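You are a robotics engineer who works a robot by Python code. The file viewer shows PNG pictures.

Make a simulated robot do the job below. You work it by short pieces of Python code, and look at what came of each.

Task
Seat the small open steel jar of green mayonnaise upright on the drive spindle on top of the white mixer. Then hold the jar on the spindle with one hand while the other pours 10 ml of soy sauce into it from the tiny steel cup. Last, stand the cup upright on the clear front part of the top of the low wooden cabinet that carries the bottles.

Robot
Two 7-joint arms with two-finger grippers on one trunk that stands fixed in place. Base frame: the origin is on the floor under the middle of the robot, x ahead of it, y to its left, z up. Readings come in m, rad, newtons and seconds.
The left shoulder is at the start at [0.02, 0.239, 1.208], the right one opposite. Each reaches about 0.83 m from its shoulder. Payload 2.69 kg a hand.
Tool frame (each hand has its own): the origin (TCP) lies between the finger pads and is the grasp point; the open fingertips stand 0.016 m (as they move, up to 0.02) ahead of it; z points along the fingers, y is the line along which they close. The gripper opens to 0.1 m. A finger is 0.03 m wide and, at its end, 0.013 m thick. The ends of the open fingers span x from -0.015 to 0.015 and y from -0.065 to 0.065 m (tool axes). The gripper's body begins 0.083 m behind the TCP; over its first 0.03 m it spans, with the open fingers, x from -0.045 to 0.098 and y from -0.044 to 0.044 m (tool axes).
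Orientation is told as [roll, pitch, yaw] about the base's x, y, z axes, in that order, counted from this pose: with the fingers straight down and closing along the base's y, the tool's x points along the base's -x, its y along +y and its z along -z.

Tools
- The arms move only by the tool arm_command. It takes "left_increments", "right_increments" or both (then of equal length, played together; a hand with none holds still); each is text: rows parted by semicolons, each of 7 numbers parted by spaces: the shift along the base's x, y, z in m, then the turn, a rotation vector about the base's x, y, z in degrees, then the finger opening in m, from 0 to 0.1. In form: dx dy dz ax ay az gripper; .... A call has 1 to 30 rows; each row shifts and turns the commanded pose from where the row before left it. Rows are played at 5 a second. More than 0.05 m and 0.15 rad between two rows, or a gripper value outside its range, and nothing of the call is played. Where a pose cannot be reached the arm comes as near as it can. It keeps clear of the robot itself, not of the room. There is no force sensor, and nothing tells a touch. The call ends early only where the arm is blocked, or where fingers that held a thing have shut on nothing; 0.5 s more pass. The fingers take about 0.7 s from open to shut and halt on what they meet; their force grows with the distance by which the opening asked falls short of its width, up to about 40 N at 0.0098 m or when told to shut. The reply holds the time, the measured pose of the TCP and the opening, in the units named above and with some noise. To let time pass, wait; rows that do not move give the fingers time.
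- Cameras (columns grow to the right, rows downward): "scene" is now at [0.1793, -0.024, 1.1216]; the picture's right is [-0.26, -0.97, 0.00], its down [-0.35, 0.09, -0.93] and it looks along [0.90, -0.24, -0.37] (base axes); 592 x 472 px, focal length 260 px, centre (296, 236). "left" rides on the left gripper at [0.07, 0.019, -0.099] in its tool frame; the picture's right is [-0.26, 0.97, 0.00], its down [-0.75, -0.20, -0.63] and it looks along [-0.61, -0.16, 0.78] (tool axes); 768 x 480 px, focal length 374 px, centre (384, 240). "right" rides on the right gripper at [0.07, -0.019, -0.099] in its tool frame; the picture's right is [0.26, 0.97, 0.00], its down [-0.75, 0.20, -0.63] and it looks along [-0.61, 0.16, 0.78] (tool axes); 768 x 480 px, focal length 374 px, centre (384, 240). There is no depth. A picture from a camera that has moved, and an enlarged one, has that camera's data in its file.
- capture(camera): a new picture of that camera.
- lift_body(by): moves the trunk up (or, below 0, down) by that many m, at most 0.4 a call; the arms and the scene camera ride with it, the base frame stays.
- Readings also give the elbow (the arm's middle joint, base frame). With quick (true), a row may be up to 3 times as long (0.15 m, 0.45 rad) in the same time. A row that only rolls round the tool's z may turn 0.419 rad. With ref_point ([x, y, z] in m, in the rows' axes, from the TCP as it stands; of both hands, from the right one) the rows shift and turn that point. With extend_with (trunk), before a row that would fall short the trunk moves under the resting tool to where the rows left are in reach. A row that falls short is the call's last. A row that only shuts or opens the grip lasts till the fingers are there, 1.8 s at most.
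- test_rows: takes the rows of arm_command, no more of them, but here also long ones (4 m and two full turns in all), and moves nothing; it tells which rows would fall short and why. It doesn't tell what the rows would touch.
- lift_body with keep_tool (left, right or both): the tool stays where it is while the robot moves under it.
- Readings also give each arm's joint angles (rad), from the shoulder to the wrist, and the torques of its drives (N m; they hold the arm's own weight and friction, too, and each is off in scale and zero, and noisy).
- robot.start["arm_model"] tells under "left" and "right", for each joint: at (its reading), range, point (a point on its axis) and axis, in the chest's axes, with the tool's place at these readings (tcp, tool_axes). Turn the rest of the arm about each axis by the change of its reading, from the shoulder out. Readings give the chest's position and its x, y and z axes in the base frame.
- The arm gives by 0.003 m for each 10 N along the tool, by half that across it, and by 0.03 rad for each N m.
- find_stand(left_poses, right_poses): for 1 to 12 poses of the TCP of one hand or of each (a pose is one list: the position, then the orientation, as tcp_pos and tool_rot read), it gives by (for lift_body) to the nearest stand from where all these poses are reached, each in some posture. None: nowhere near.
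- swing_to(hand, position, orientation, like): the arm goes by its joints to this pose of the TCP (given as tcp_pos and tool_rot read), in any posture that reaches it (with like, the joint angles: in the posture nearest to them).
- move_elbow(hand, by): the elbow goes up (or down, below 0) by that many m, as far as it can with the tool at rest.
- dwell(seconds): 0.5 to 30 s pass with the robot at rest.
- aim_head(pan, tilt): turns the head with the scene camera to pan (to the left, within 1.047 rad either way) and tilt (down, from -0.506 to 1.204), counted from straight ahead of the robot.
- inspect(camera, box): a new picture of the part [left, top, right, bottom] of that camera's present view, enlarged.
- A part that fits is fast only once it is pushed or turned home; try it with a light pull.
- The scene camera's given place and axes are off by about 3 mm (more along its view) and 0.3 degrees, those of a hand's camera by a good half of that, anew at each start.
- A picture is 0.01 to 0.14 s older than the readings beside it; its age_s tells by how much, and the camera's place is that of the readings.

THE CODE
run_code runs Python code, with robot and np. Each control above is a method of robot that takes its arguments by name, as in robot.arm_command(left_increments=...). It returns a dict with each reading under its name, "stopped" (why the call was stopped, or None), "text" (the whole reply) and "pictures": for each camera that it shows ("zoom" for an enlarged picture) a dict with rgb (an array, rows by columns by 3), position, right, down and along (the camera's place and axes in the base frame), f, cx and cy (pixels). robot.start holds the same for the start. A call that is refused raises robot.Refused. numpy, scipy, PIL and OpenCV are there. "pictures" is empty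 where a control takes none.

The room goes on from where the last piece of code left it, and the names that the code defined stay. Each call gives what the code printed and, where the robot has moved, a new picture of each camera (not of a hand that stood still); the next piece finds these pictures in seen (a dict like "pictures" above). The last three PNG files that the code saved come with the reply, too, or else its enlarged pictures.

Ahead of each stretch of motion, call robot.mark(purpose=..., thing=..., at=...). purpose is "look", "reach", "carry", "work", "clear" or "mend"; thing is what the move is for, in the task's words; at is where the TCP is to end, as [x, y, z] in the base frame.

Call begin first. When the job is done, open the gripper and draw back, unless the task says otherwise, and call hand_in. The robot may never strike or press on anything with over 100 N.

Request:
begin()

```text
The code runs in /workdir/runs/start0.
time_s: 0.0
left_tcp_pos: [0.4307, 0.0199, 1.3102]
left_tool_rot: [0.003, -0.001, 0.0]
left_opening: 0.1
left_joint angles: [2.803, -0.161, 0.522, 1.213, -0.045, -1.545, 0.545]
left_joint torques: [10.38, 6.82, 0.18, -6.65, 0.06, -0.1, -0.05]
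left_elbow: [0.1461, 0.1735, 1.4967]
right_tcp_pos: [0.4928, -0.3546, 1.3358]
right_tool_rot: [0.002, 0.001, -0.001]
right_opening: 0.0998
right_joint angles: [2.702, 0.164, -0.129, 0.986, -0.089, -1.682, -0.199]
right_joint torques: [14.84, -3.37, 0.8, -5.59, -0.08, -0.14, -0.04]
right_elbow: [0.1777, -0.2974, 1.4829]
trunk travel left (down, up): [-0.434, 0.256]
chest position: [0.0212, -0.0005, 1.208]
chest axes: [[0.9999, -0.0002, -0.0173], [0.0002, 1.0, 0.0], [0.0173, -0.0001, 0.9999]]
head pan, tilt: [-0.26, 0.358]
at 0 s; pictures: scene, right, left
```

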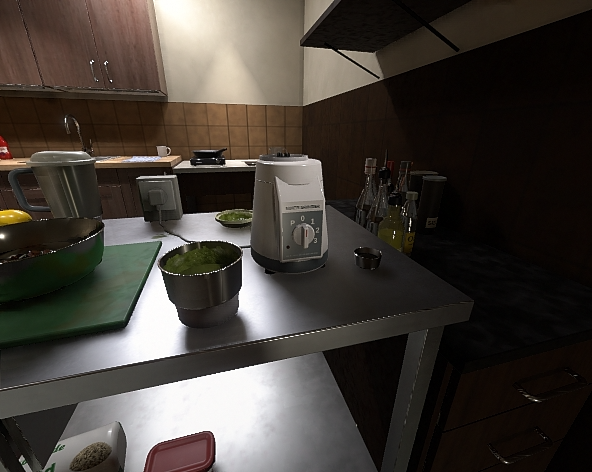

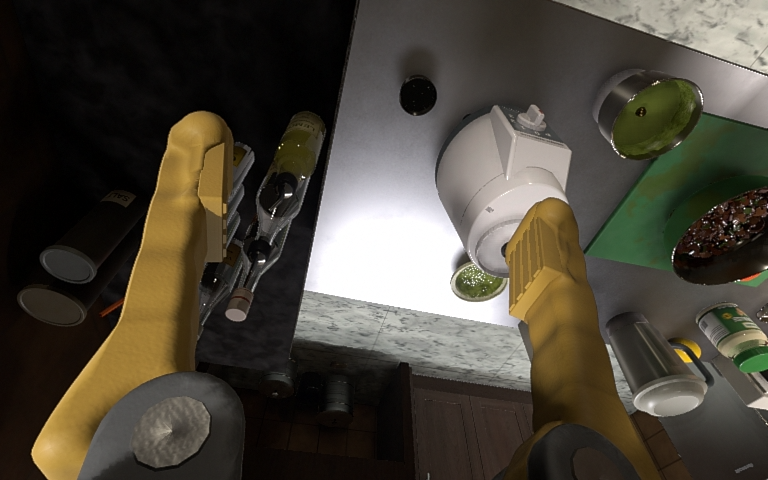

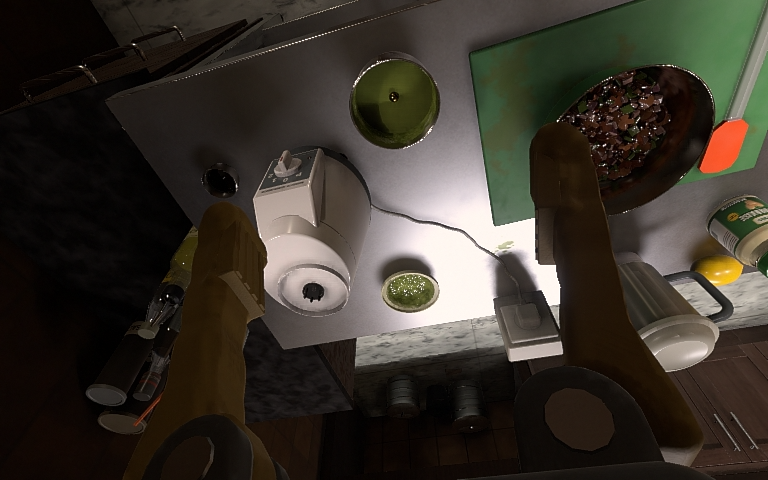

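```python
import numpy as np, cv2, json
from PIL import Image
S=robot.start
print(S.keys())
print(S['arm_model'])
for k,p in S['pictures'].items():
    print(k,{kk:(vv if kk!='rgb' else vv.shape) for kk,vv in p.items()})
P0=S['pictures']
def save(name,p,g=1.0):
    im=p['rgb'] if isinstance(p,dict) else p
    im=(255*(im/255.)**g).astype(np.uint8)
    Image.fromarray(im).save(name)
z1=robot.inspect(camera='scene',box=[140,220,270,340])['pictures']['zoom']
z2=robot.inspect(camera='scene',box=[230,135,350,285])['pictures']['zoom']
z3=robot.inspect(camera='scene',box=[330,225,410,290])['pictures']['zoom']
print({kk:(vv if kk!='rgb' else vv.shape) for kk,vv in z1.items()})
save('a.png',z1,.7);save('b.png',z2,.7);save('c.png',z3,.6)
```

```text
dict_keys(['stopped', 'text', 'time_s', 'left_tcp_pos', 'left_tool_rot', 'left_opening', 'left_joint angles', 'left_joint torques', 'left_elbow', 'right_tcp_pos', 'right_tool_rot', 'right_opening', 'right_joint angles', 'right_joint torques', 'right_elbow', 'trunk travel left (down, up)', 'chest position', 'chest axes', 'head pan, tilt', 'pictures', 'arm_model'])
{'left': {'at': [2.803, -0.16005, 0.52238, 1.21248, -0.04608, -1.54462, 0.54367], 'range': [[-1.15192, 2.96706], [-0.40143, 2.56563], [-2.56563, 2.56563], [0.03491, 2.51327], [-2.86234, 2.86234], [-2.00713, 2.00713], [-3.00197, 3.00197]], 'point': [[-0.0008, 0.1698, 0.0004], [-0.0008, 0.2389, 0.0004], [0.0293, 0.2235, 0.091], [0.1232, 0.173, 0.2921], [0.2051, 0.1244, 0.3218], [0.3783, 0.0198, 0.3221], [0.3802, 0.0199, 0.2672]], 'axis': [[0.0, -1.0, 0.0], [-0.9488, 0.0, 0.3158], [-0.3118, 0.1593, -0.9367], [0.517, 0.8556, -0.0266], [-0.8559, 0.5171, -0.0016], [-0.517, -0.8558, -0.0194], [-0.0338, -0.0023, 0.9994]], 'slides': [False, False, False, False, False, False, False], 'tcp':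 [0.3853, 0.0202, 0.1173], 'tool_axes': [[-0.9994, 0.0001, -0.0338], [0.0, 1.0, 0.0023], [0.0338, 0.0023, -0.9994]]}, 'right': {'at': [2.70247, 0.16371, -0.12863, 0.98541, -0.08814, -1.68197, -0.19879], 'range': [[-1.15192, 2.96706], [-0.40143, 2.56563], [-2.56563, 2.56563], [0.03491, 2.51327], [-2.86234, 2.86234], [-2.00713, 2.00713], [-3.00197, 3.00197]], 'point': [[-0.0008, -0.1697, 0.0004], [-0.0008, -0.2388, 0.0004], [0.0382, -0.2545, 0.0875], [0.1559, -0.295, 0.2781], [0.2436, -0.3156, 0.3208], [0.44, -0.3551, 0.3497], [0.4418, -0.3551, 0.2948]], 'axis': [[0.0, -1.0, 0.0], [0.9123, 0.0, -0.4095], [0.404, -0.1629, 0.9001], [0.1832, 0.9785, 0.0949], [0.9702, -0.1955, 0.143], [-0.1964, -0.9805, -0.0077], [0.0331, 0.0012, -0.9995]], 'slides': [False, False, False, False, False, False, False], 'tcp': [0.4468, -0.3549, 0.1449], 'tool_axes': [[-0.9995, -0.0009, -0.0331], [-0.0009, 1.0, 0.0012], [0.0331, 0.0012, -0.9995]]}}
scene {'position': array([ 0.1793, -0.024 ,  1.1216]), 'right': array([-0.2577, -0.9662,  0.0044]), 'down': array([-0.3541,  0.0902, -0.9308]), 'along': array([ 0.899 , -0.2414, -0.3654]), 'f': 259.9, 'cx': 296.0, 'cy': 236.0, 'age_s': 0.115, 'rgb': (472, 592, 3)}
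right {'position': array([ 0.4224, -0.3736,  1.4327]), 'right': array([-0.2583,  0.9661,  0.0013]), 'down': array([0.751 , 0.1999, 0.6293]), 'along': array([ 0.6077,  0.1635, -0.7772]), 'f': 373.9, 'cx': 384.0, 'cy': 240.0, 'age_s': 0.094, 'rgb': (480, 768, 3)}
left {'position': array([0.3617, 0.0386, 1.4098]), 'right': array([0.2584, 0.966 , 0.0013]), 'down': array([ 0.7513, -0.2018,  0.6284]), 'along': array([ 0.6073, -0.1614, -0.7779]), 'f': 373.9, 'cx': 384.0, 'cy': 240.0, 'age_s': 0.111, 'rgb': (480, 768, 3)}
{'position': array([ 0.1793, -0.024 ,  1.1216]), 'right': array([-0.2577, -0.9662,  0.0044]), 'down': array([-0.3541,  0.0902, -0.9308]), 'along': array([ 0.899 , -0.2414, -0.3654]), 'f': 1022.4, 'cx': 653.9, 'cy': 62.9, 'age_s': 0.115, 'rgb': (472, 592, 3)}
at 0 s; pictures: a.png, b.png, c.png
```

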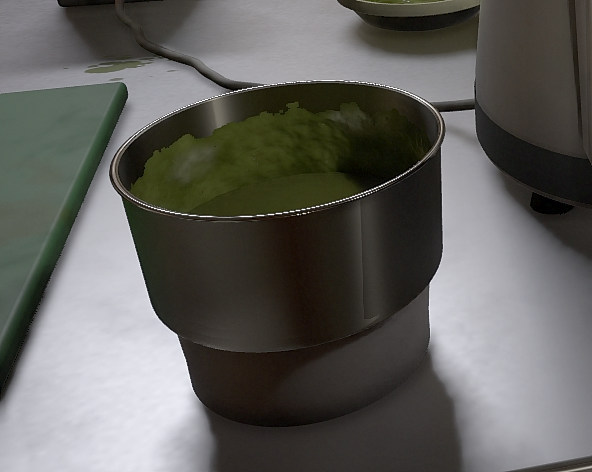

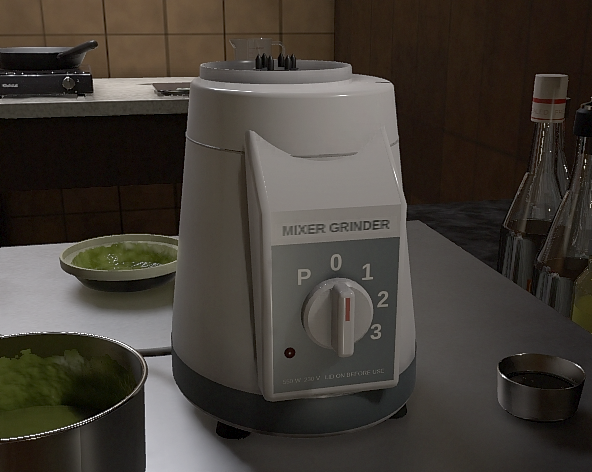

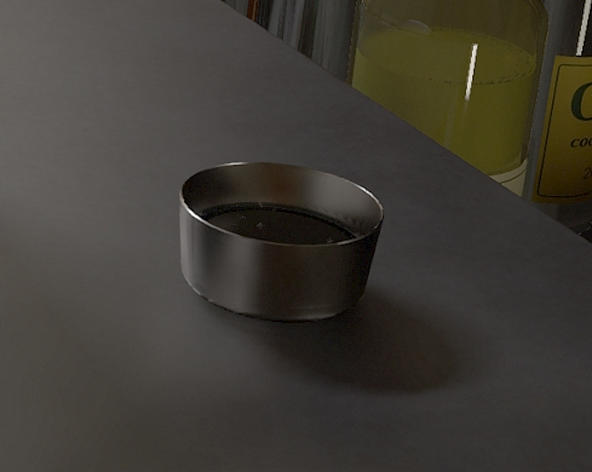

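```python
l1=robot.inspect(camera='left',box=[320,40,470,160])['pictures']['zoom']
l2=robot.inspect(camera='left',box=[255,235,375,325])['pictures']['zoom']
l3=robot.inspect(camera='left',box=[170,145,280,215])['pictures']['zoom']
save('a.png',l1,.7);save('b.png',l2,.8);save('c.png',l3,.6)
```

```text
at 0 s; pictures: a.png, b.png, c.png
```

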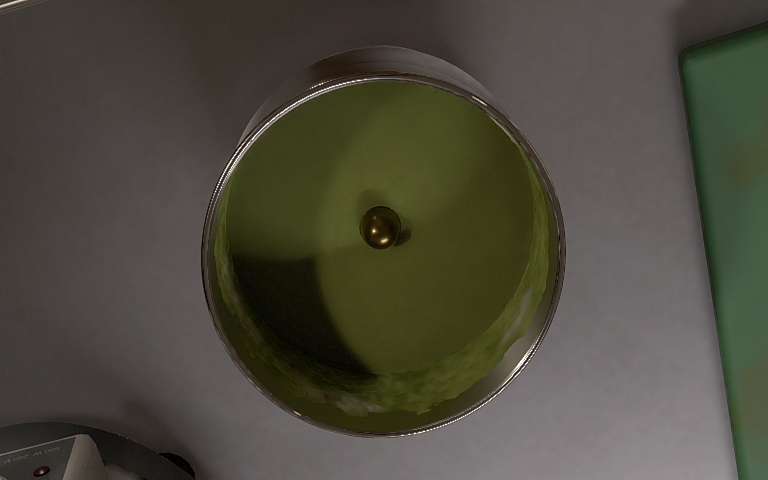

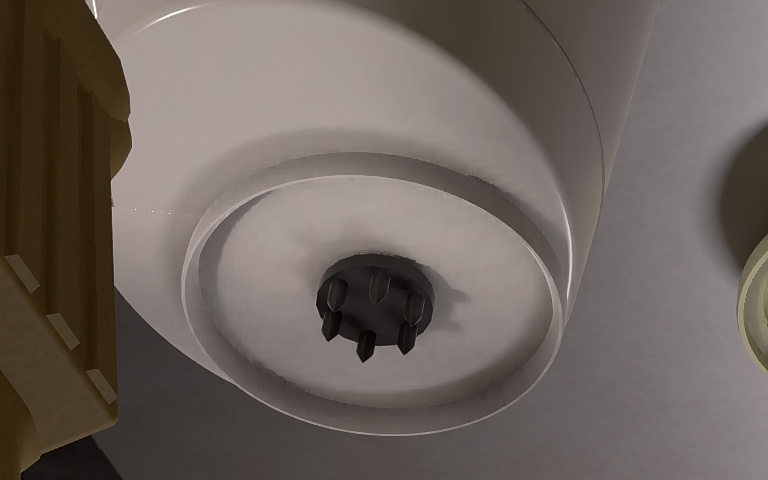

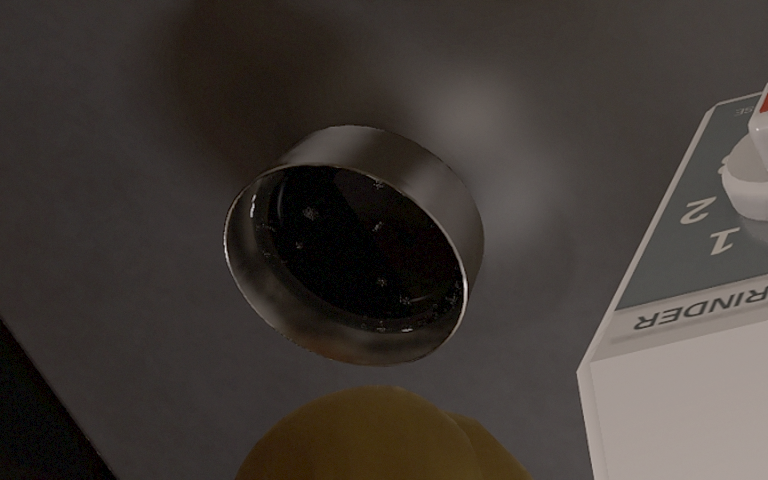

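```python
r1=robot.inspect(camera='right',box=[570,55,730,170])['pictures']['zoom']
r2=robot.inspect(camera='right',box=[420,170,580,290])['pictures']['zoom']
r3=robot.inspect(camera='right',box=[365,60,475,130])['pictures']['zoom']
save('a.png',r1,.7);save('b.png',r2,.8);save('c.png',r3,.6)
```

```text
at 0 s; pictures: a.png, b.png, c.png
```

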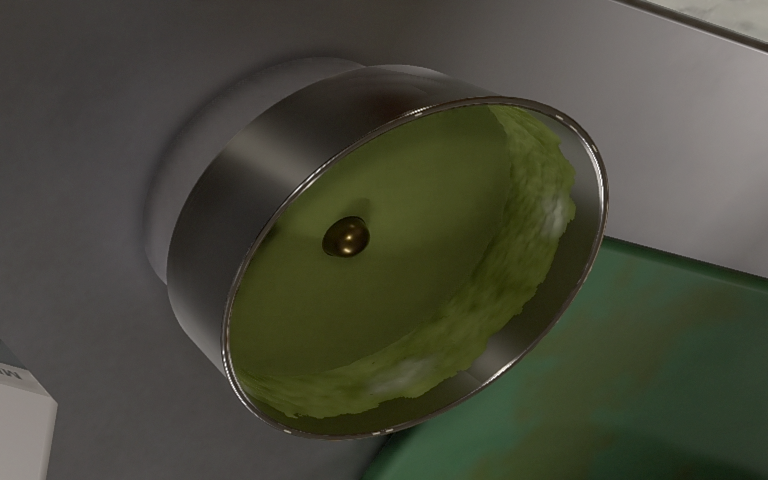

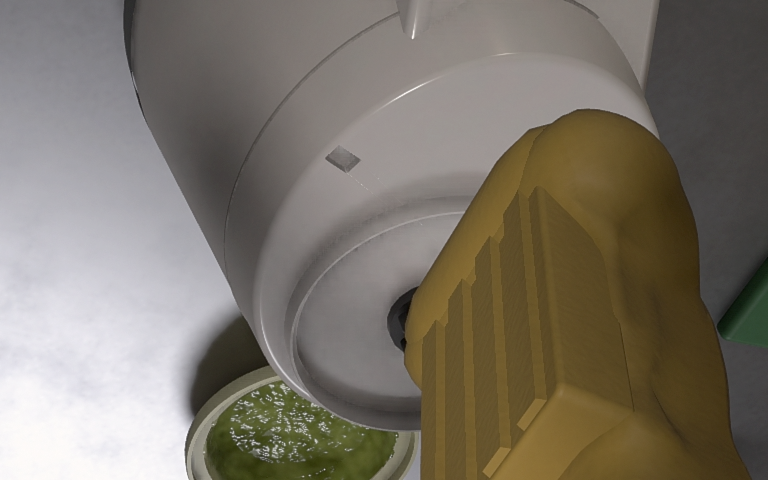

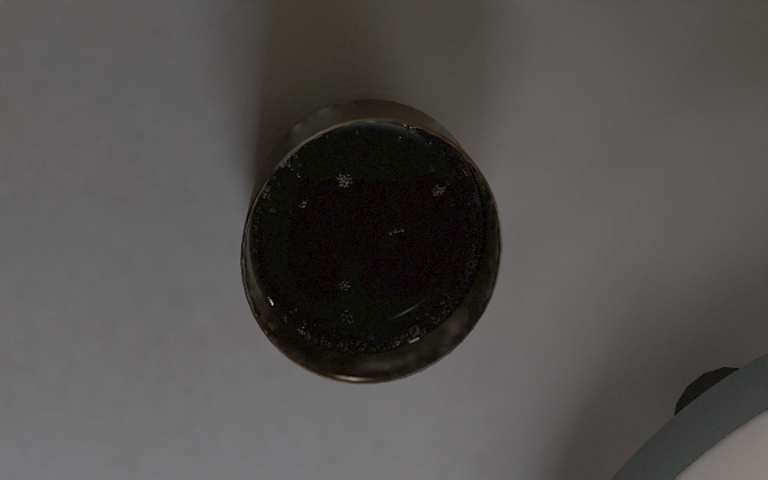

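```python
s4=robot.inspect(camera='scene',box=[330,150,592,472])['pictures']['zoom']
save('a.png',s4,.45);save('b.png',P0['left'],.45);save('c.png',P0['right'],.45)
```

```text
at 0 s; pictures: a.png, b.png, c.png
```

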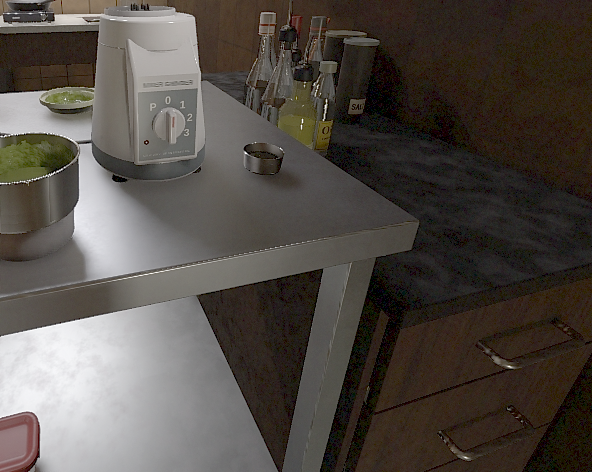

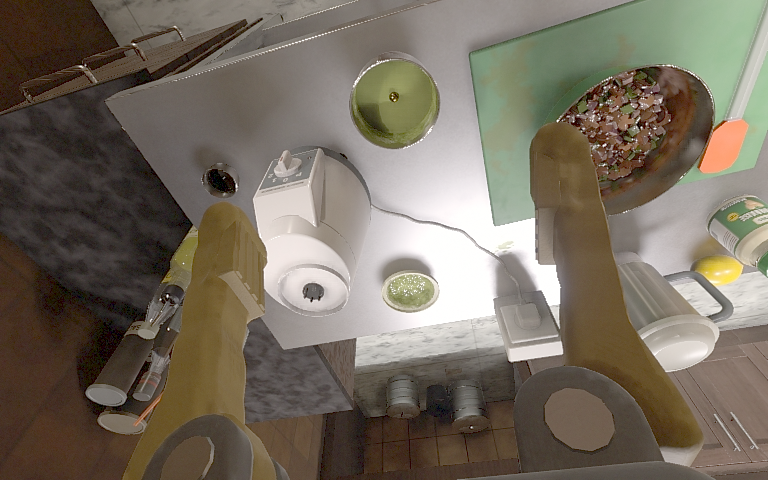

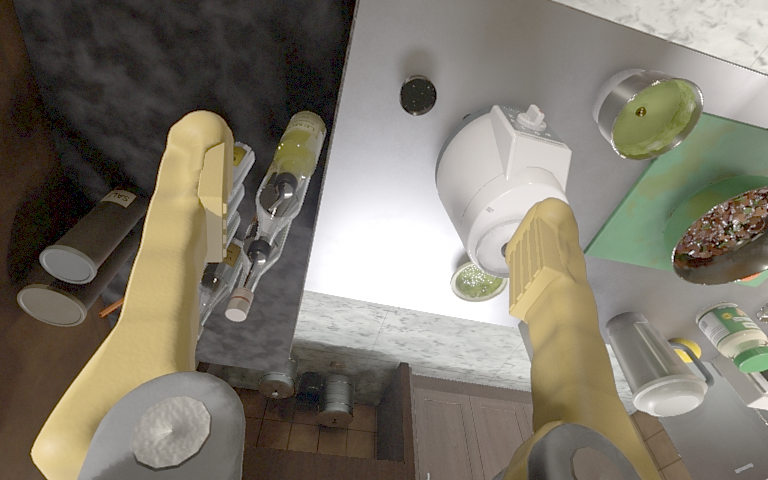

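```python
from scipy.optimize import least_squares
from scipy.spatial.transform import Rotation as Rot, Slerp
np.set_printoptions(precision=4,suppress=True,linewidth=160)
def ray(p,u,v):
    d=np.array(p['along'])+np.array(p['right'])*(u-p['cx'])/p['f']+np.array(p['down'])*(v-p['cy'])/p['f']
    return np.array(p['position']),d/np.linalg.norm(d)
def proj(p,X):
    d=np.atleast_2d(X)-p['position']
    z=d@p['along']
    return np.c_[p['cx']+p['f']*(d@p['right'])/z,p['cy']+p['f']*(d@p['down'])/z]
def tri(*obs):
    A=np.zeros((3,3));b=np.zeros(3);rs=[]
    for p,u,v in obs:
        o,d=ray(p,u,v);M=np.eye(3)-np.outer(d,d);A+=M;b+=M@o;rs.append((o,M))
    X=np.linalg.solve(A,b)
    return X,[round(float(np.linalg.norm(M@(X-o))),4) for o,M in rs]
def onz(p,u,v,z):
    o,d=ray(p,u,v);return o+d*(z-o[2])/d[2]
def circ(c,r,n=720):
    t=np.linspace(0,2*np.pi,n);return np.c_[c[0]+r*np.cos(t),c[1]+r*np.sin(t),np.full(n,c[2])]
def fitc(obs,x0,fixz=None):
    def f(x):
        out=[]
        for p,pts in obs:
            c=np.array(x[:3]); 
            if fixz is not None:c[2]=fixz
            q=proj(p,circ(c,x[3],1500))
            dist=np.linalg.norm(c-p['position'])
            for pt in pts:
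                i=np.argmin(np.linalg.norm(q[:-1]-pt,axis=1)); t=q[i+1]-q[i];t/=np.linalg.norm(t)
                e=pt-q[i]
                out.append((t[0]*e[1]-t[1]*e[0])/p['f']*dist*1000)
        return np.array(out)
    r=least_squares(f,x0,diff_step=1e-4,x_scale=0.01)
    return r.x,r.fun.round(1)
print('nut',tri((l1,381,230),(r1,349,237)))
jar_obs=[(z1,[(110,172),(445,125),(320,80),(230,221),(150,212),(350,201),(200,101),(400,93),(420,163)]),
 (l1,[(201,255),(566,250),(385,72),(385,438),(260,388),(510,386),(250,132),(510,122)]),
 (r1,[(221,340),(609,200),(500,96),(330,440),(300,188),(500,381),(400,117),(580,284)])]
print('jar',fitc(jar_obs,[.48,.03,1.0,.05]))
cup_obs=[(z3,[(180,198),(384,212),(260,161),(300,246),(220,231),(350,242),(330,171)]),
 (l3,[(223,240),(469,290),(310,163),(375,366),(400,193),(280,330)]),
 (r3,[(241,262),(502,240),(380,117),(360,384),(288,155),(460,343)])]
print('cup',fitc(cup_obs,[.55,-.28,.93,.025]))
ring_obs=[(z2,[(200,66),(352,66),(275,70.5),(240,60.5)]),
 (l2,[(181,285),(565,315),(355,175),(390,436),(250,197),(490,217),(250,391),(520,394)]),
 (r2,[(293,345),(460,212),(400,431),(340,264),(320,402)])]
print('ring',fitc(ring_obs,[.6,-.15,1.1,.04]))
print('table corner',tri((P0['scene'],474,302),(P0['left'],106,99)))
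print('table far corner',tri((P0['right'],303,290),(P0['left'],284,349)))
print('board corner',tri((z1,125,85),(P0['right'],584,254),(P0['left'],494,225)))
```

```text
nut (array([0.5123, 0.0109, 0.9328]), [0.0031, 0.0031])
jar (array([0.5124, 0.0114, 0.9688, 0.0536]), array([ 4.5, -4.2,  1.3, -1.3,  1. , -3. ,  2.6, -1.5, -5.3, -0.8,  0.5, -3.2,  2.3,  0.4,  2.4, -2.5, -2.1,  0.8,  0.4,  4.9, -3.8,  2.8, -1.9,  4.8, -2.9]))
cup (array([ 0.5793, -0.2815,  0.9076,  0.0267]), array([ 6.2, -4.6,  2.3, -1.8,  1.3, -3.5,  0.7, -1.1,  1.1, -2.3,  1. , -2.1, -0.2,  0.2, -0.3,  4.1, -4.1,  3. , -3.3]))
ring (array([ 0.355 , -0.1713,  1.1267,  0.2895]), array([ -0.3,   1.1,  -0.9,   1.6, -16.3,  11.5, -26.1,  19.5, -28.3,  -9.8,   4.8,  20.8,  11.4, -31.5,  25.1, -11.4,  23. ]))
table corner (array([ 0.4307, -0.3759,  0.8837]), [0.0015, 0.0015])
table far corner (array([ 1.0363, -0.3887,  0.8777]), [0.0016, 0.0016])
board corner (array([0.7822, 0.125 , 0.8916]), [0.0046, 0.0033, 0.0022])
at 0 s; pictures: none, as the robot has not moved
```

```python
for n,p in dict(l0=P0['left'],l1=l1,l2=l2,l3=l3,r0=P0['right'],r1=r1,r2=r2,r3=r3,s0=P0['scene'],z1=z1,z2=z2,z3=z3).items():
    print(n,p['position'],p['right'],p['along'],p['f'],p['cx'],p['cy'])
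c=robot.capture(camera='left');print(c['text'])
zs=robot.inspect(camera='scene',box=[255,175,355,275])['pictures']['zoom']
zl=robot.inspect(camera='left',box=[230,135,370,235])['pictures']['zoom']
zr=robot.inspect(camera='right',box=[460,90,600,190])['pictures']['zoom']
save('a.png',zs,.7);save('b.png',zl,.8);save('c.png',zr,.8)
```

```text
l0 [0.3617 0.0386 1.4098] [0.2584 0.966  0.0013] [ 0.6073 -0.1614 -0.7779] 373.9 384.0 240.0
l1 [0.3617 0.0386 1.4098] [0.2584 0.966  0.0013] [ 0.6073 -0.1614 -0.7779] 1495.5 340.0 800.0
l2 [0.3617 0.0386 1.4098] [0.2584 0.966  0.0013] [ 0.6073 -0.1614 -0.7779] 1994.0 752.0 26.7
l3 [0.3617 0.0386 1.4098] [0.2584 0.966  0.0013] [ 0.6073 -0.1614 -0.7779] 2563.7 1474.3 651.4
r0 [ 0.4224 -0.3736  1.4327] [-0.2583  0.9661  0.0013] [ 0.6077  0.1635 -0.7772] 373.9 384.0 240.0
r1 [ 0.4224 -0.3736  1.4327] [-0.2583  0.9661  0.0013] [ 0.6077  0.1635 -0.7772] 1560.5 -726.3 772.2
r2 [ 0.4224 -0.3736  1.4327] [-0.2583  0.9661  0.0013] [ 0.6077  0.1635 -0.7772] 1495.5 -80.0 280.0
r3 [ 0.4224 -0.3736  1.4327] [-0.2583  0.9661  0.0013] [ 0.6077  0.1635 -0.7772] 2563.7 137.1 1234.3
s0 [ 0.1793 -0.024   1.1216] [-0.2577 -0.9662  0.0044] [ 0.899  -0.2414 -0.3654] 259.9 296.0 236.0
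z1 [ 0.1793 -0.024   1.1216] [-0.2577 -0.9662  0.0044] [ 0.899  -0.2414 -0.3654] 1022.4 653.9 62.9
z2 [ 0.1793 -0.024   1.1216] [-0.2577 -0.9662  0.0044] [ 0.899  -0.2414 -0.3654] 817.9 314.9 317.8
z3 [ 0.1793 -0.024   1.1216] [-0.2577 -0.9662  0.0044] [ 0.899  -0.2414 -0.3654] 1887.5 -241.4 79.9
taken
at 0 s; pictures: a.png, b.png, c.png
```

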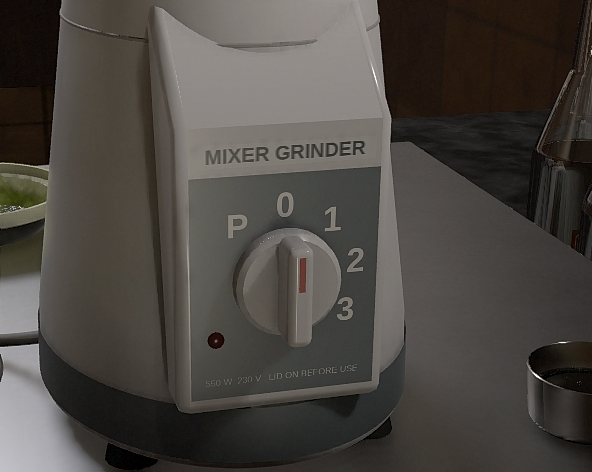

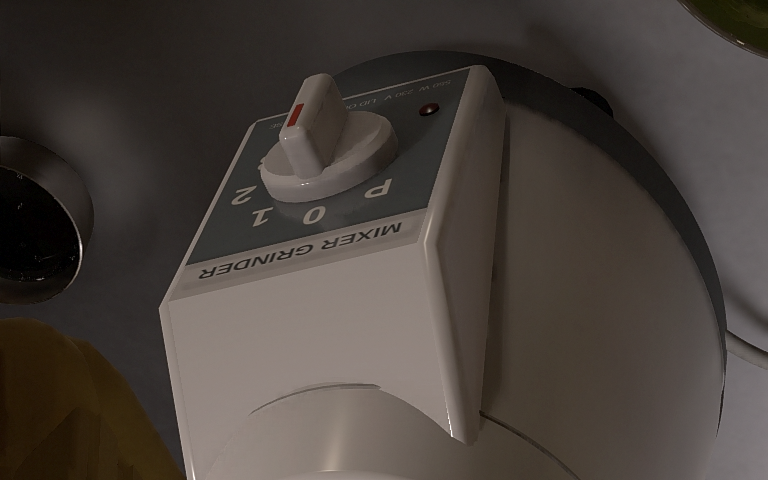

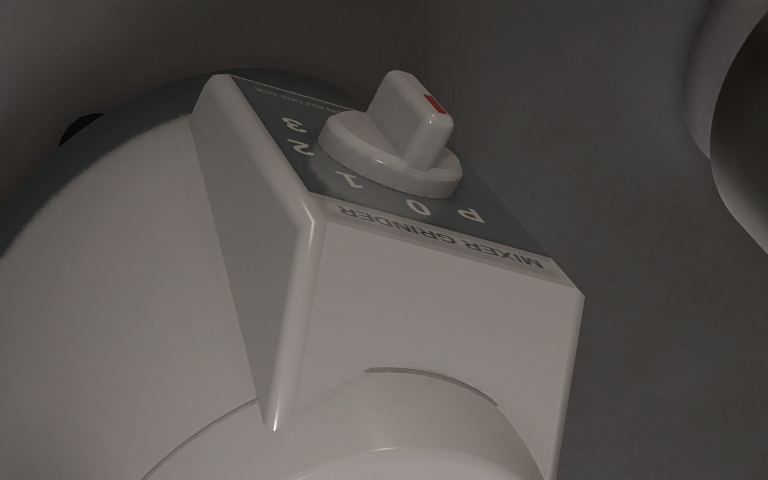

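```python
print('0',tri((zs,285,204),(zl,314,216),(zr,418,207)))
print('red',tri((zs,302.5,275),(zl,296,115),(zr,435.5,104)))
print('red sl',tri((zs,302.5,275),(zl,296,115)))
print('red sr',tri((zs,302.5,275),(zr,435.5,104)))
print('red lr',tri((zl,296,115),(zr,435.5,104)))
print('lamp',tri((zs,216,340),(zl,429,109)))
za=robot.inspect(camera='scene',box=[430,270,530,390])['pictures']['zoom']
zb=robot.inspect(camera='left',box=[80,40,200,130])['pictures']['zoom']
zc=robot.inspect(camera='left',box=[250,300,380,380])['pictures']['zoom']
save('a.png',za,.45);save('b.png',zb,.45);save('c.png',zc,.6)
```

```text
0 (array([ 0.5571, -0.1405,  0.9957]), [0.0042, 0.0021, 0.0044])
red (array([ 0.5366, -0.1406,  0.9775]), [0.0041, 0.0019, 0.0045])
red sl (array([ 0.5377, -0.1389,  0.9794]), [0.0021, 0.0021])
red sr (array([ 0.5356, -0.1399,  0.9769]), [0.0042, 0.0042])
red lr (array([ 0.5362, -0.1428,  0.976 ]), [0.0026, 0.0026])
lamp (array([ 0.5573, -0.1143,  0.9505]), [0.0022, 0.0022])
at 0 s; pictures: a.png, b.png, c.png
```

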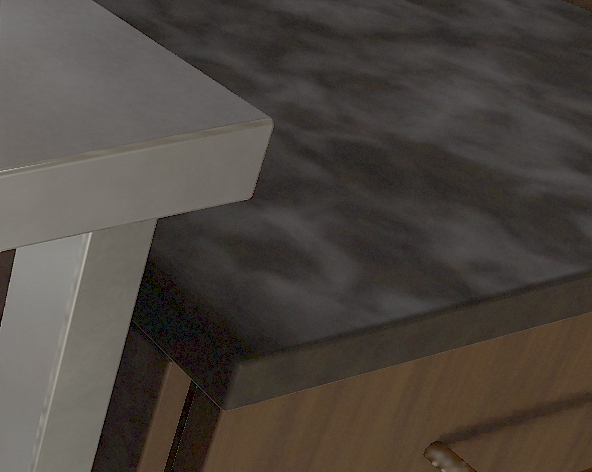

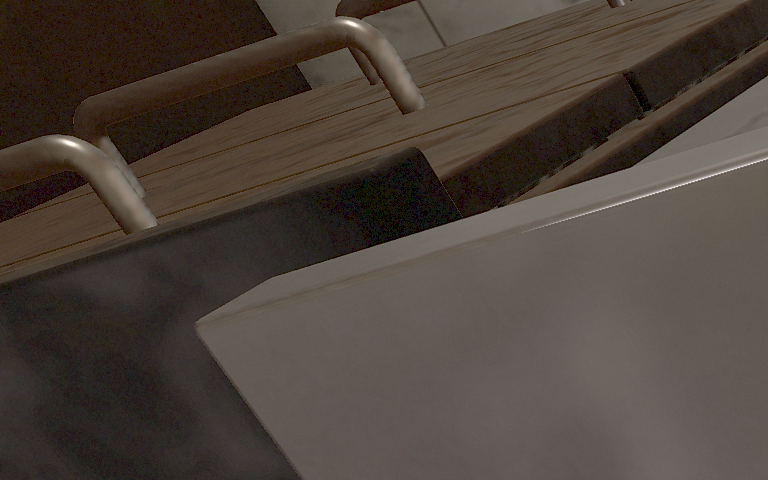

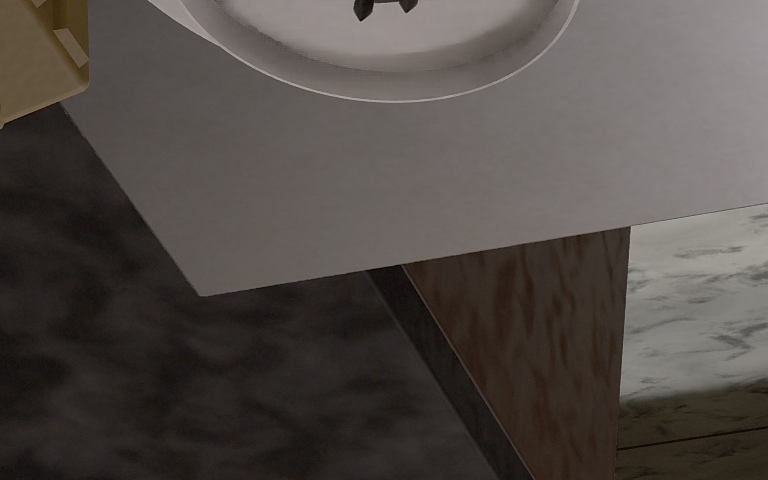

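```python
zd=robot.inspect(camera='right',box=[270,260,390,335])['pictures']['zoom']
ze=robot.inspect(camera='right',box=[560,215,690,295])['pictures']['zoom']
zf=robot.inspect(camera='left',box=[440,190,570,270])['pictures']['zoom']
save('a.png',zd,.7);save('b.png',ze,.6);save('c.png',zf,.8)
```

```text
at 0 s; pictures: a.png, b.png, c.png
```

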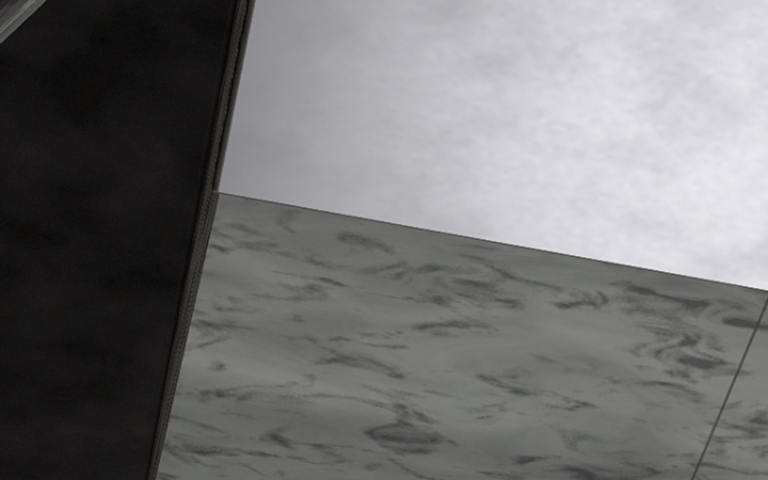

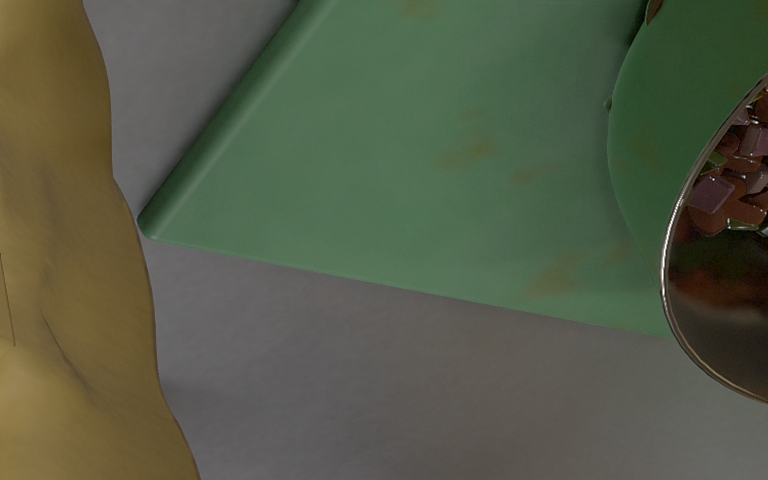

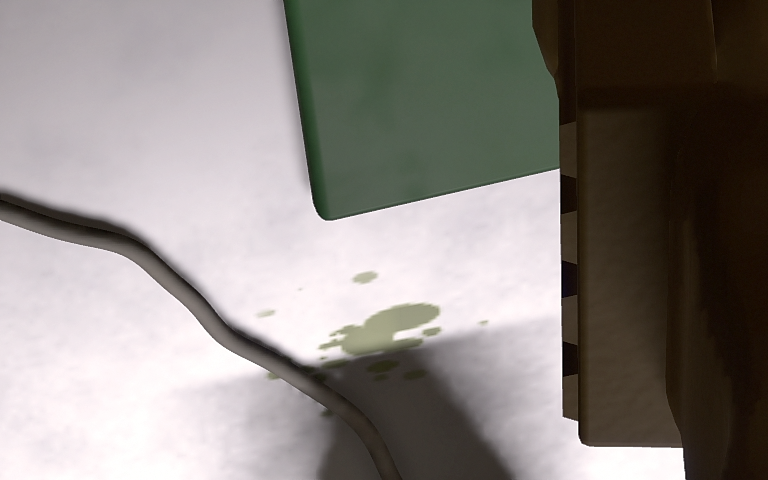

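```python
def corr(p,c):
    # c: 3 rot (camera axes), 3 shift (camera axes)
    M=np.c_[p['right'],p['down'],p['along']]
    U,_,Vt=np.linalg.svd(M);M=U@Vt
    M2=M@Rot.from_rotvec(c[:3]).as_matrix()
    q=dict(p);q['position']=np.array(p['position'])+M@c[3:];q['right'],q['down'],q['along']=M2.T
    return q
pts={'nut':[('l',l1,381,230),('r',r1,349,237)],
'0':[('s',zs,285,204),('l',zl,314,216),('r',zr,418,207)],
'red':[('s',zs,302.5,275),('l',zl,296,115),('r',zr,435.5,104)],
'lamp':[('s',zs,216,340),('l',zl,429,109)],
'tc':[('s',za,273,122),('l',zb,196,324)],
'tcb':[('s',za,252,198),('l',zb,273,277)],
'tf':[('s',zs,411,141.5),('l',zc,200,296),('r',zd,218,192)],
'cabb':[('s',za,222,409),('l',zb,418,147)],
'board':[('s',z1,123,83),('l',zf,325,219),('r',ze,150,237)],
}
def tag(obs):return [(k,)+o for k,o in zip('slr',obs)]
circs={'jar':(tag(jar_obs),[.5124,.0114,.9688,.0536]),'cup':(tag(cup_obs),[.5793,-.2815,.9076,.0267]),
 'ring':(tag([(z2,[(200,66),(352,66)])]+ring_obs[1:]),[.65,-.12,1.08,.045])}
def cres(p,c,r,ptsl):
    q=proj(p,circ(c,r,1500));dist=np.linalg.norm(np.array(c)-p['position']);out=[]
    for pt in ptsl:
        i=np.argmin(np.linalg.norm(q[:-1]-pt,axis=1)); t=q[i+1]-q[i];t/=np.linalg.norm(t);e=pt-q[i]
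        out.append((t[0]*e[1]-t[1]*e[0])/p['f']*dist*1000)
    return out
print('ring guess',tri((z2,276,66),(l2,373,305)))
circs['ring'][1][:3]=tri((z2,276,66),(l2,373,305))[0]
x0=np.r_[np.zeros(18),np.concatenate([tri(*[o[1:] for o in v])[0] for v in pts.values()]),np.concatenate([v[1] for v in circs.values()])]
sig=np.r_[[.005]*3,.003,.003,.005,[.0035]*3,.002,.002,.003,[.0035]*3,.002,.002,.003]
def F(x):
    C=dict(s=x[:6],l=x[6:12],r=x[12:18]);out=list(x[:18]/sig*0.5);i=18
    for v in pts.values():
        X=x[i:i+3];i+=3
        for k,p,u,vv in v:
            q=corr(p,C[k]);out+=list((proj(q,X)[0]-[u,vv])/p['f']*((X-q['position'])@q['along'])*1000)
    for obs,_ in circs.values():
        c=x[i:i+4];i+=4
        for k,p,pl in obs: out+=cres(corr(p,C[k]),c[:3],c[3],pl)
    return np.array(out)
r=least_squares(F,x0,x_scale=0.01,loss='soft_l1',f_scale=.7)
x=r.x;CC=dict(s=x[:6],l=x[6:12],r=x[12:18]);print(CC);i=18
for k in pts: print(k,x[i:i+3]);i+=3
for k in circs: print(k,x[i:i+4]);i+=4
print(r.fun.round(1))
```

```text
ring guess (array([ 0.6742, -0.1347,  1.0841]), [0.0025, 0.0025])
{'s': array([ 0.0018,  0.004 ,  0.001 ,  0.0036,  0.0012, -0.0016]), 'l': array([ 0.0018,  0.0003, -0.0005, -0.0005, -0.0002, -0.0015]), 'r': array([-0.0022,  0.0007,  0.0024,  0.001 ,  0.0015,  0.0028])}
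nut [0.513  0.0115 0.9342]
0 [ 0.557  -0.142   0.9964]
red [ 0.5366 -0.1421  0.9782]
lamp [ 0.5562 -0.1172  0.9493]
tc [ 0.4298 -0.3819  0.883 ]
tcb [ 0.4292 -0.3817  0.8467]
tf [ 1.0293 -0.3843  0.8844]
cabb [ 0.4203 -0.3897  0.739 ]
board [0.7831 0.1248 0.8941]
jar [0.5133 0.0115 0.969  0.0536]
cup [ 0.5786 -0.2805  0.9096  0.0262]
ring [ 0.6756 -0.1383  1.0841  0.0447]
[ 0.2  0.4  0.1  0.6  0.2 -0.2  0.3  0.  -0.1 -0.1 -0.1 -0.2 -0.3  0.1  0.3  0.3  0.4  0.5 -0.1 -0.2 -0.   0.2  0.2  0.1 -0.   0.   0.1  0.2  0.   0.1 -0.1
  0.1  0.1  0.1 -0.1  0.  -0.1  0.   0.  -0.   0.  -0.  -0.3  0.1 -0.3  0.  -0.1 -0.1 -0.  -0.2 -0.1  0.1  0.3 -0.1  0.3 -0.   0.3 -0.1  0.3  0.1  0.  -0.2
 -0.5  0.4  0.5  0.1  0.4  0.   0.3 -1.  -1.   0.2  0.   0.1 -0.  -0.8  0.3  0.3 -0.2  0.2  0.1 -0.  -0.  -0.7  1.3  0.4 -0.9  0.2  0.   0.4 -0.   0.3  0.1
  0.7  0.2  0.6 -0.  -0.3 -0.8 -0.7  0.  -0.2  0.2 -0.  -0.1 -0.2  0.5  0.9  0.4  0.7 -0.1  0.3 -0.2 -0.9 -0.5 -0.7  0.1  0.  -0.1 -1.  -0.2]
at 0 s; pictures: none, as the robot has not moved
```

```python
def cs(p):return corr(p,CC['s'])
def cl(p):return corr(p,CC['l'])
def cr(p):return corr(p,CC['r'])
def overlay(p,circles,g=.6,scale=1,ptsl=()):
    im=(255*(p['rgb']/255.)**g).astype(np.uint8).copy()
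    im=cv2.resize(im,None,fx=scale,fy=scale,interpolation=cv2.INTER_CUBIC)
    cols=[(255,0,0),(0,255,0),(0,128,255),(255,255,0),(255,0,255),(0,255,255)]
    for i,(c,rr) in enumerate(circles):
        for q in proj(p,circ(c,rr,90)):
            cv2.circle(im,(int(round(q[0]*scale)),int(round(q[1]*scale))),1,cols[i%6],-1)
    for X in ptsl:
        q=proj(p,X)[0];cv2.drawMarker(im,(int(q[0]*scale),int(q[1]*scale)),(255,0,0),cv2.MARKER_CROSS,12,1)
    return im
def fit_rz(obs,cxy,x0):
    r=least_squares(lambda x:np.concatenate([cres(p,[cxy[0],cxy[1],x[0]],x[1],pl) for p,pl in obs]),x0,x_scale=.01)
    return r.x,r.fun.round(1)
J=np.array([.5133,.0115]);K=np.array([.5786,-.2805]);M=np.array([.6756,-.1383])
print('jar body bottom',fit_rz([(cs(z1),[(160,316),(200,343),(270,352),(350,335),(410,302),(438,268)]),(cr(r1),[(168,265),(200,178),(280,100),(380,65)])],J,[.92,.052]))
print('jar base bottom',fit_rz([(cs(z1),[(200,401),(240,422),(290,427),(350,412),(400,385),(426,355)]),(cr(r1),[(146,230),(175,150),(250,77),(320,57)]),(cl(l1),[(385,45),(300,72),(460,68)])],J,[.885,.045]))
print('cup bottom',fit_rz([(cs(z3),[(190,287),(230,311),(290,321),(340,313),(361,297)]),(cl(l3),[(350,125),(420,147),(470,195)]),(cr(r3),[(375,99),(320,109),(430,113)])],K,[.885,.025]))
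print('liquid',fit_rz([(cs(z3),[(205,209),(260,201),(310,208),(345,225)]),(cl(l3),[(250,225),(275,282),(330,320),(390,332)]),(cr(r3),[(250,250),(280,320),(360,353),(440,327),(484,250)])],K,[.895,.025]))
zc1=robot.inspect(camera='scene',box=[345,240,392,277])['pictures']['zoom']
save('a.png',overlay(cs(z3),[],.45,2)[250:720,300:850]);save('b.png',overlay(cl(l3),[],.45,2)[200:800,380:1050]);save('c.png',overlay(cr(r3),[],.45,2)[150:820,420:1080])
```

```text
jar body bottom (array([0.9188, 0.0483]), array([-0.6, -0.6,  0.3,  0.2, -0. ,  0.5, -0.1, -0.2,  0.2,  0.5]))
jar base bottom (array([0.885 , 0.0425]), array([-0.2,  0.2,  1.1,  0.5,  0.8,  0.9, -1.6, -2.6, -0.5, -0.4,  0. ,  0.6,  2.1]))
cup bottom (array([0.8871, 0.0236]), array([ 0.2,  0.4,  0.2, -0.2, -0.2,  0. , -0.6, -0.5, -0.1,  0.3,  0.6]))
liquid (array([0.8986, 0.0242]), array([-0. ,  0.1,  0.2, -0.7,  0.6,  0.8, -0. , -0.6, -0.1, -0. , -0.5,  0.2, -0.2]))
at 0 s; pictures: a.png, b.png, c.png
```

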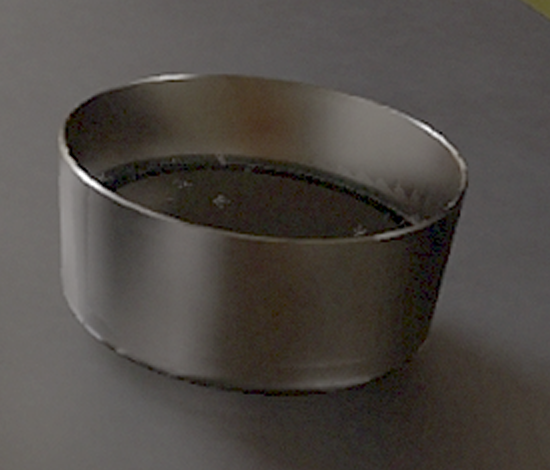

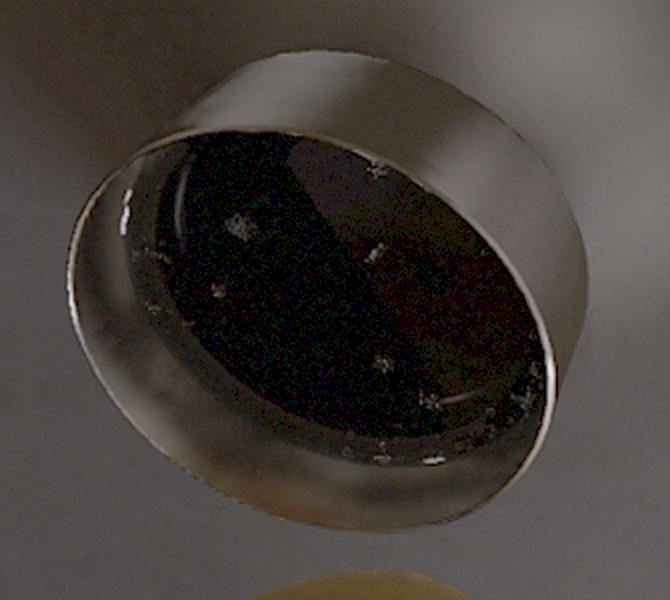

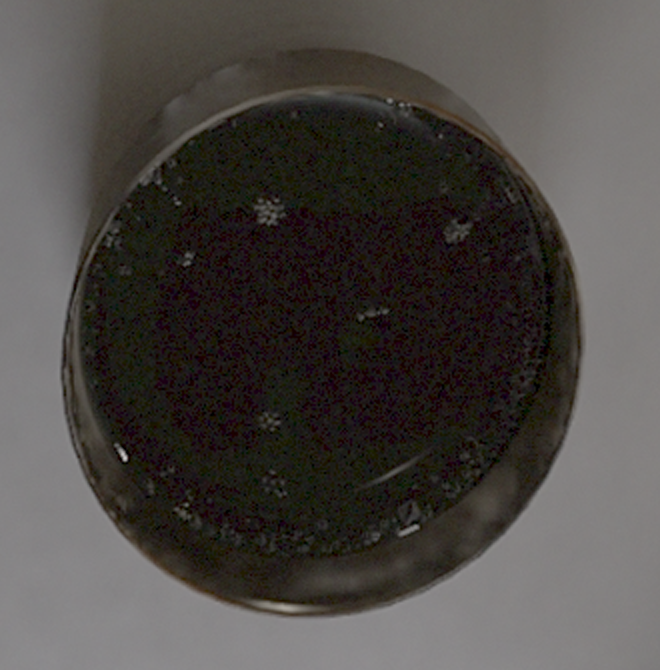

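```python
for a,b in [((311,213),(344,181)),((299,246),(303,204)),((378,227),(396,232)),((382,282),(345,286)),((405,301),(347,317)),((378,184),(439,190))]:
    X,e=tri((cl(l3),)+a,(cr(r3),)+b);print(X,e,proj(cs(z3),X))
# spindle tips
for uv in [(338,313),(380,305),(416,325),(407,355),(365,363),(329,342)]:
    print(onz(cl(l2),*uv,1.09))
zt=robot.inspect(camera='scene',box=[245,135,335,180])['pictures']['zoom']
save('a.png',overlay(cs(zt),[([*M,1.0841],.0447),([*M,1.076],.0447)],.7,2))
save('b.png',overlay(cl(l2),[([*M,1.0841],.0447),([*M,1.076],.0447)],.7,1.5))
save('c.png',overlay(cs(z1),[([*J,.969],.0536),([*J,.9188],.0483),([*J,.9188],.044),([*J,.884],.0425)],.5,2))
print(onz(cs(za),240,362,.765),onz(cs(za),240,362,.77),onz(cs(za),240,362,.76))
for uv in [(592,329),(592,293),(450,229),(407,254),(430,232)]: print(uv,onz(cs(P0['scene']),*uv,.765))
print(onz(cr(P0['right']),310,112,.765),onz(cr(P0['right']),245,143,.765))
```

```text
[ 0.5693 -0.2885  0.8974] [0.0002, 0.0002] [[320.811  255.1798]]
[ 0.5757 -0.2952  0.8981] [0.0001, 0.0001] [[330.806  239.6383]]
[ 0.5761 -0.2753  0.8981] [0.0002, 0.0002] [[263.3292 247.3105]]
[ 0.5892 -0.2819  0.8979] [0.0001, 0.0001] [[260.9993 224.4858]]
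[ 0.5953 -0.2796  0.8977] [0.0001, 0.0001] [[242.1298 216.9311]]
[ 0.5661 -0.2696  0.8983] [0.0, 0.0] [[262.8285 265.786 ]]
[ 0.6679 -0.1432  1.09  ]
[ 0.6679 -0.1328  1.09  ]
[ 0.6765 -0.1271  1.09  ]
[ 0.6857 -0.1329  1.09  ]
[ 0.6858 -0.1436  1.09  ]
[ 0.6767 -0.1491  1.09  ]
[ 0.4207 -0.3918  0.765 ] [ 0.4173 -0.3866  0.77  ] [ 0.4242 -0.3969  0.76  ]
(592, 329) [ 0.4209 -0.7029  0.765 ]
(592, 293) [ 0.5079 -0.8659  0.765 ]
(450, 229) [ 0.9754 -0.8967  0.765 ]
(407, 254) [ 0.8137 -0.5714  0.765 ]
(430, 232) [ 0.9662 -0.7914  0.765 ]
[ 0.6957 -0.4351  0.765 ] [ 0.7863 -0.546   0.765 ]
at 0 s; pictures: a.png, b.png, c.png
```

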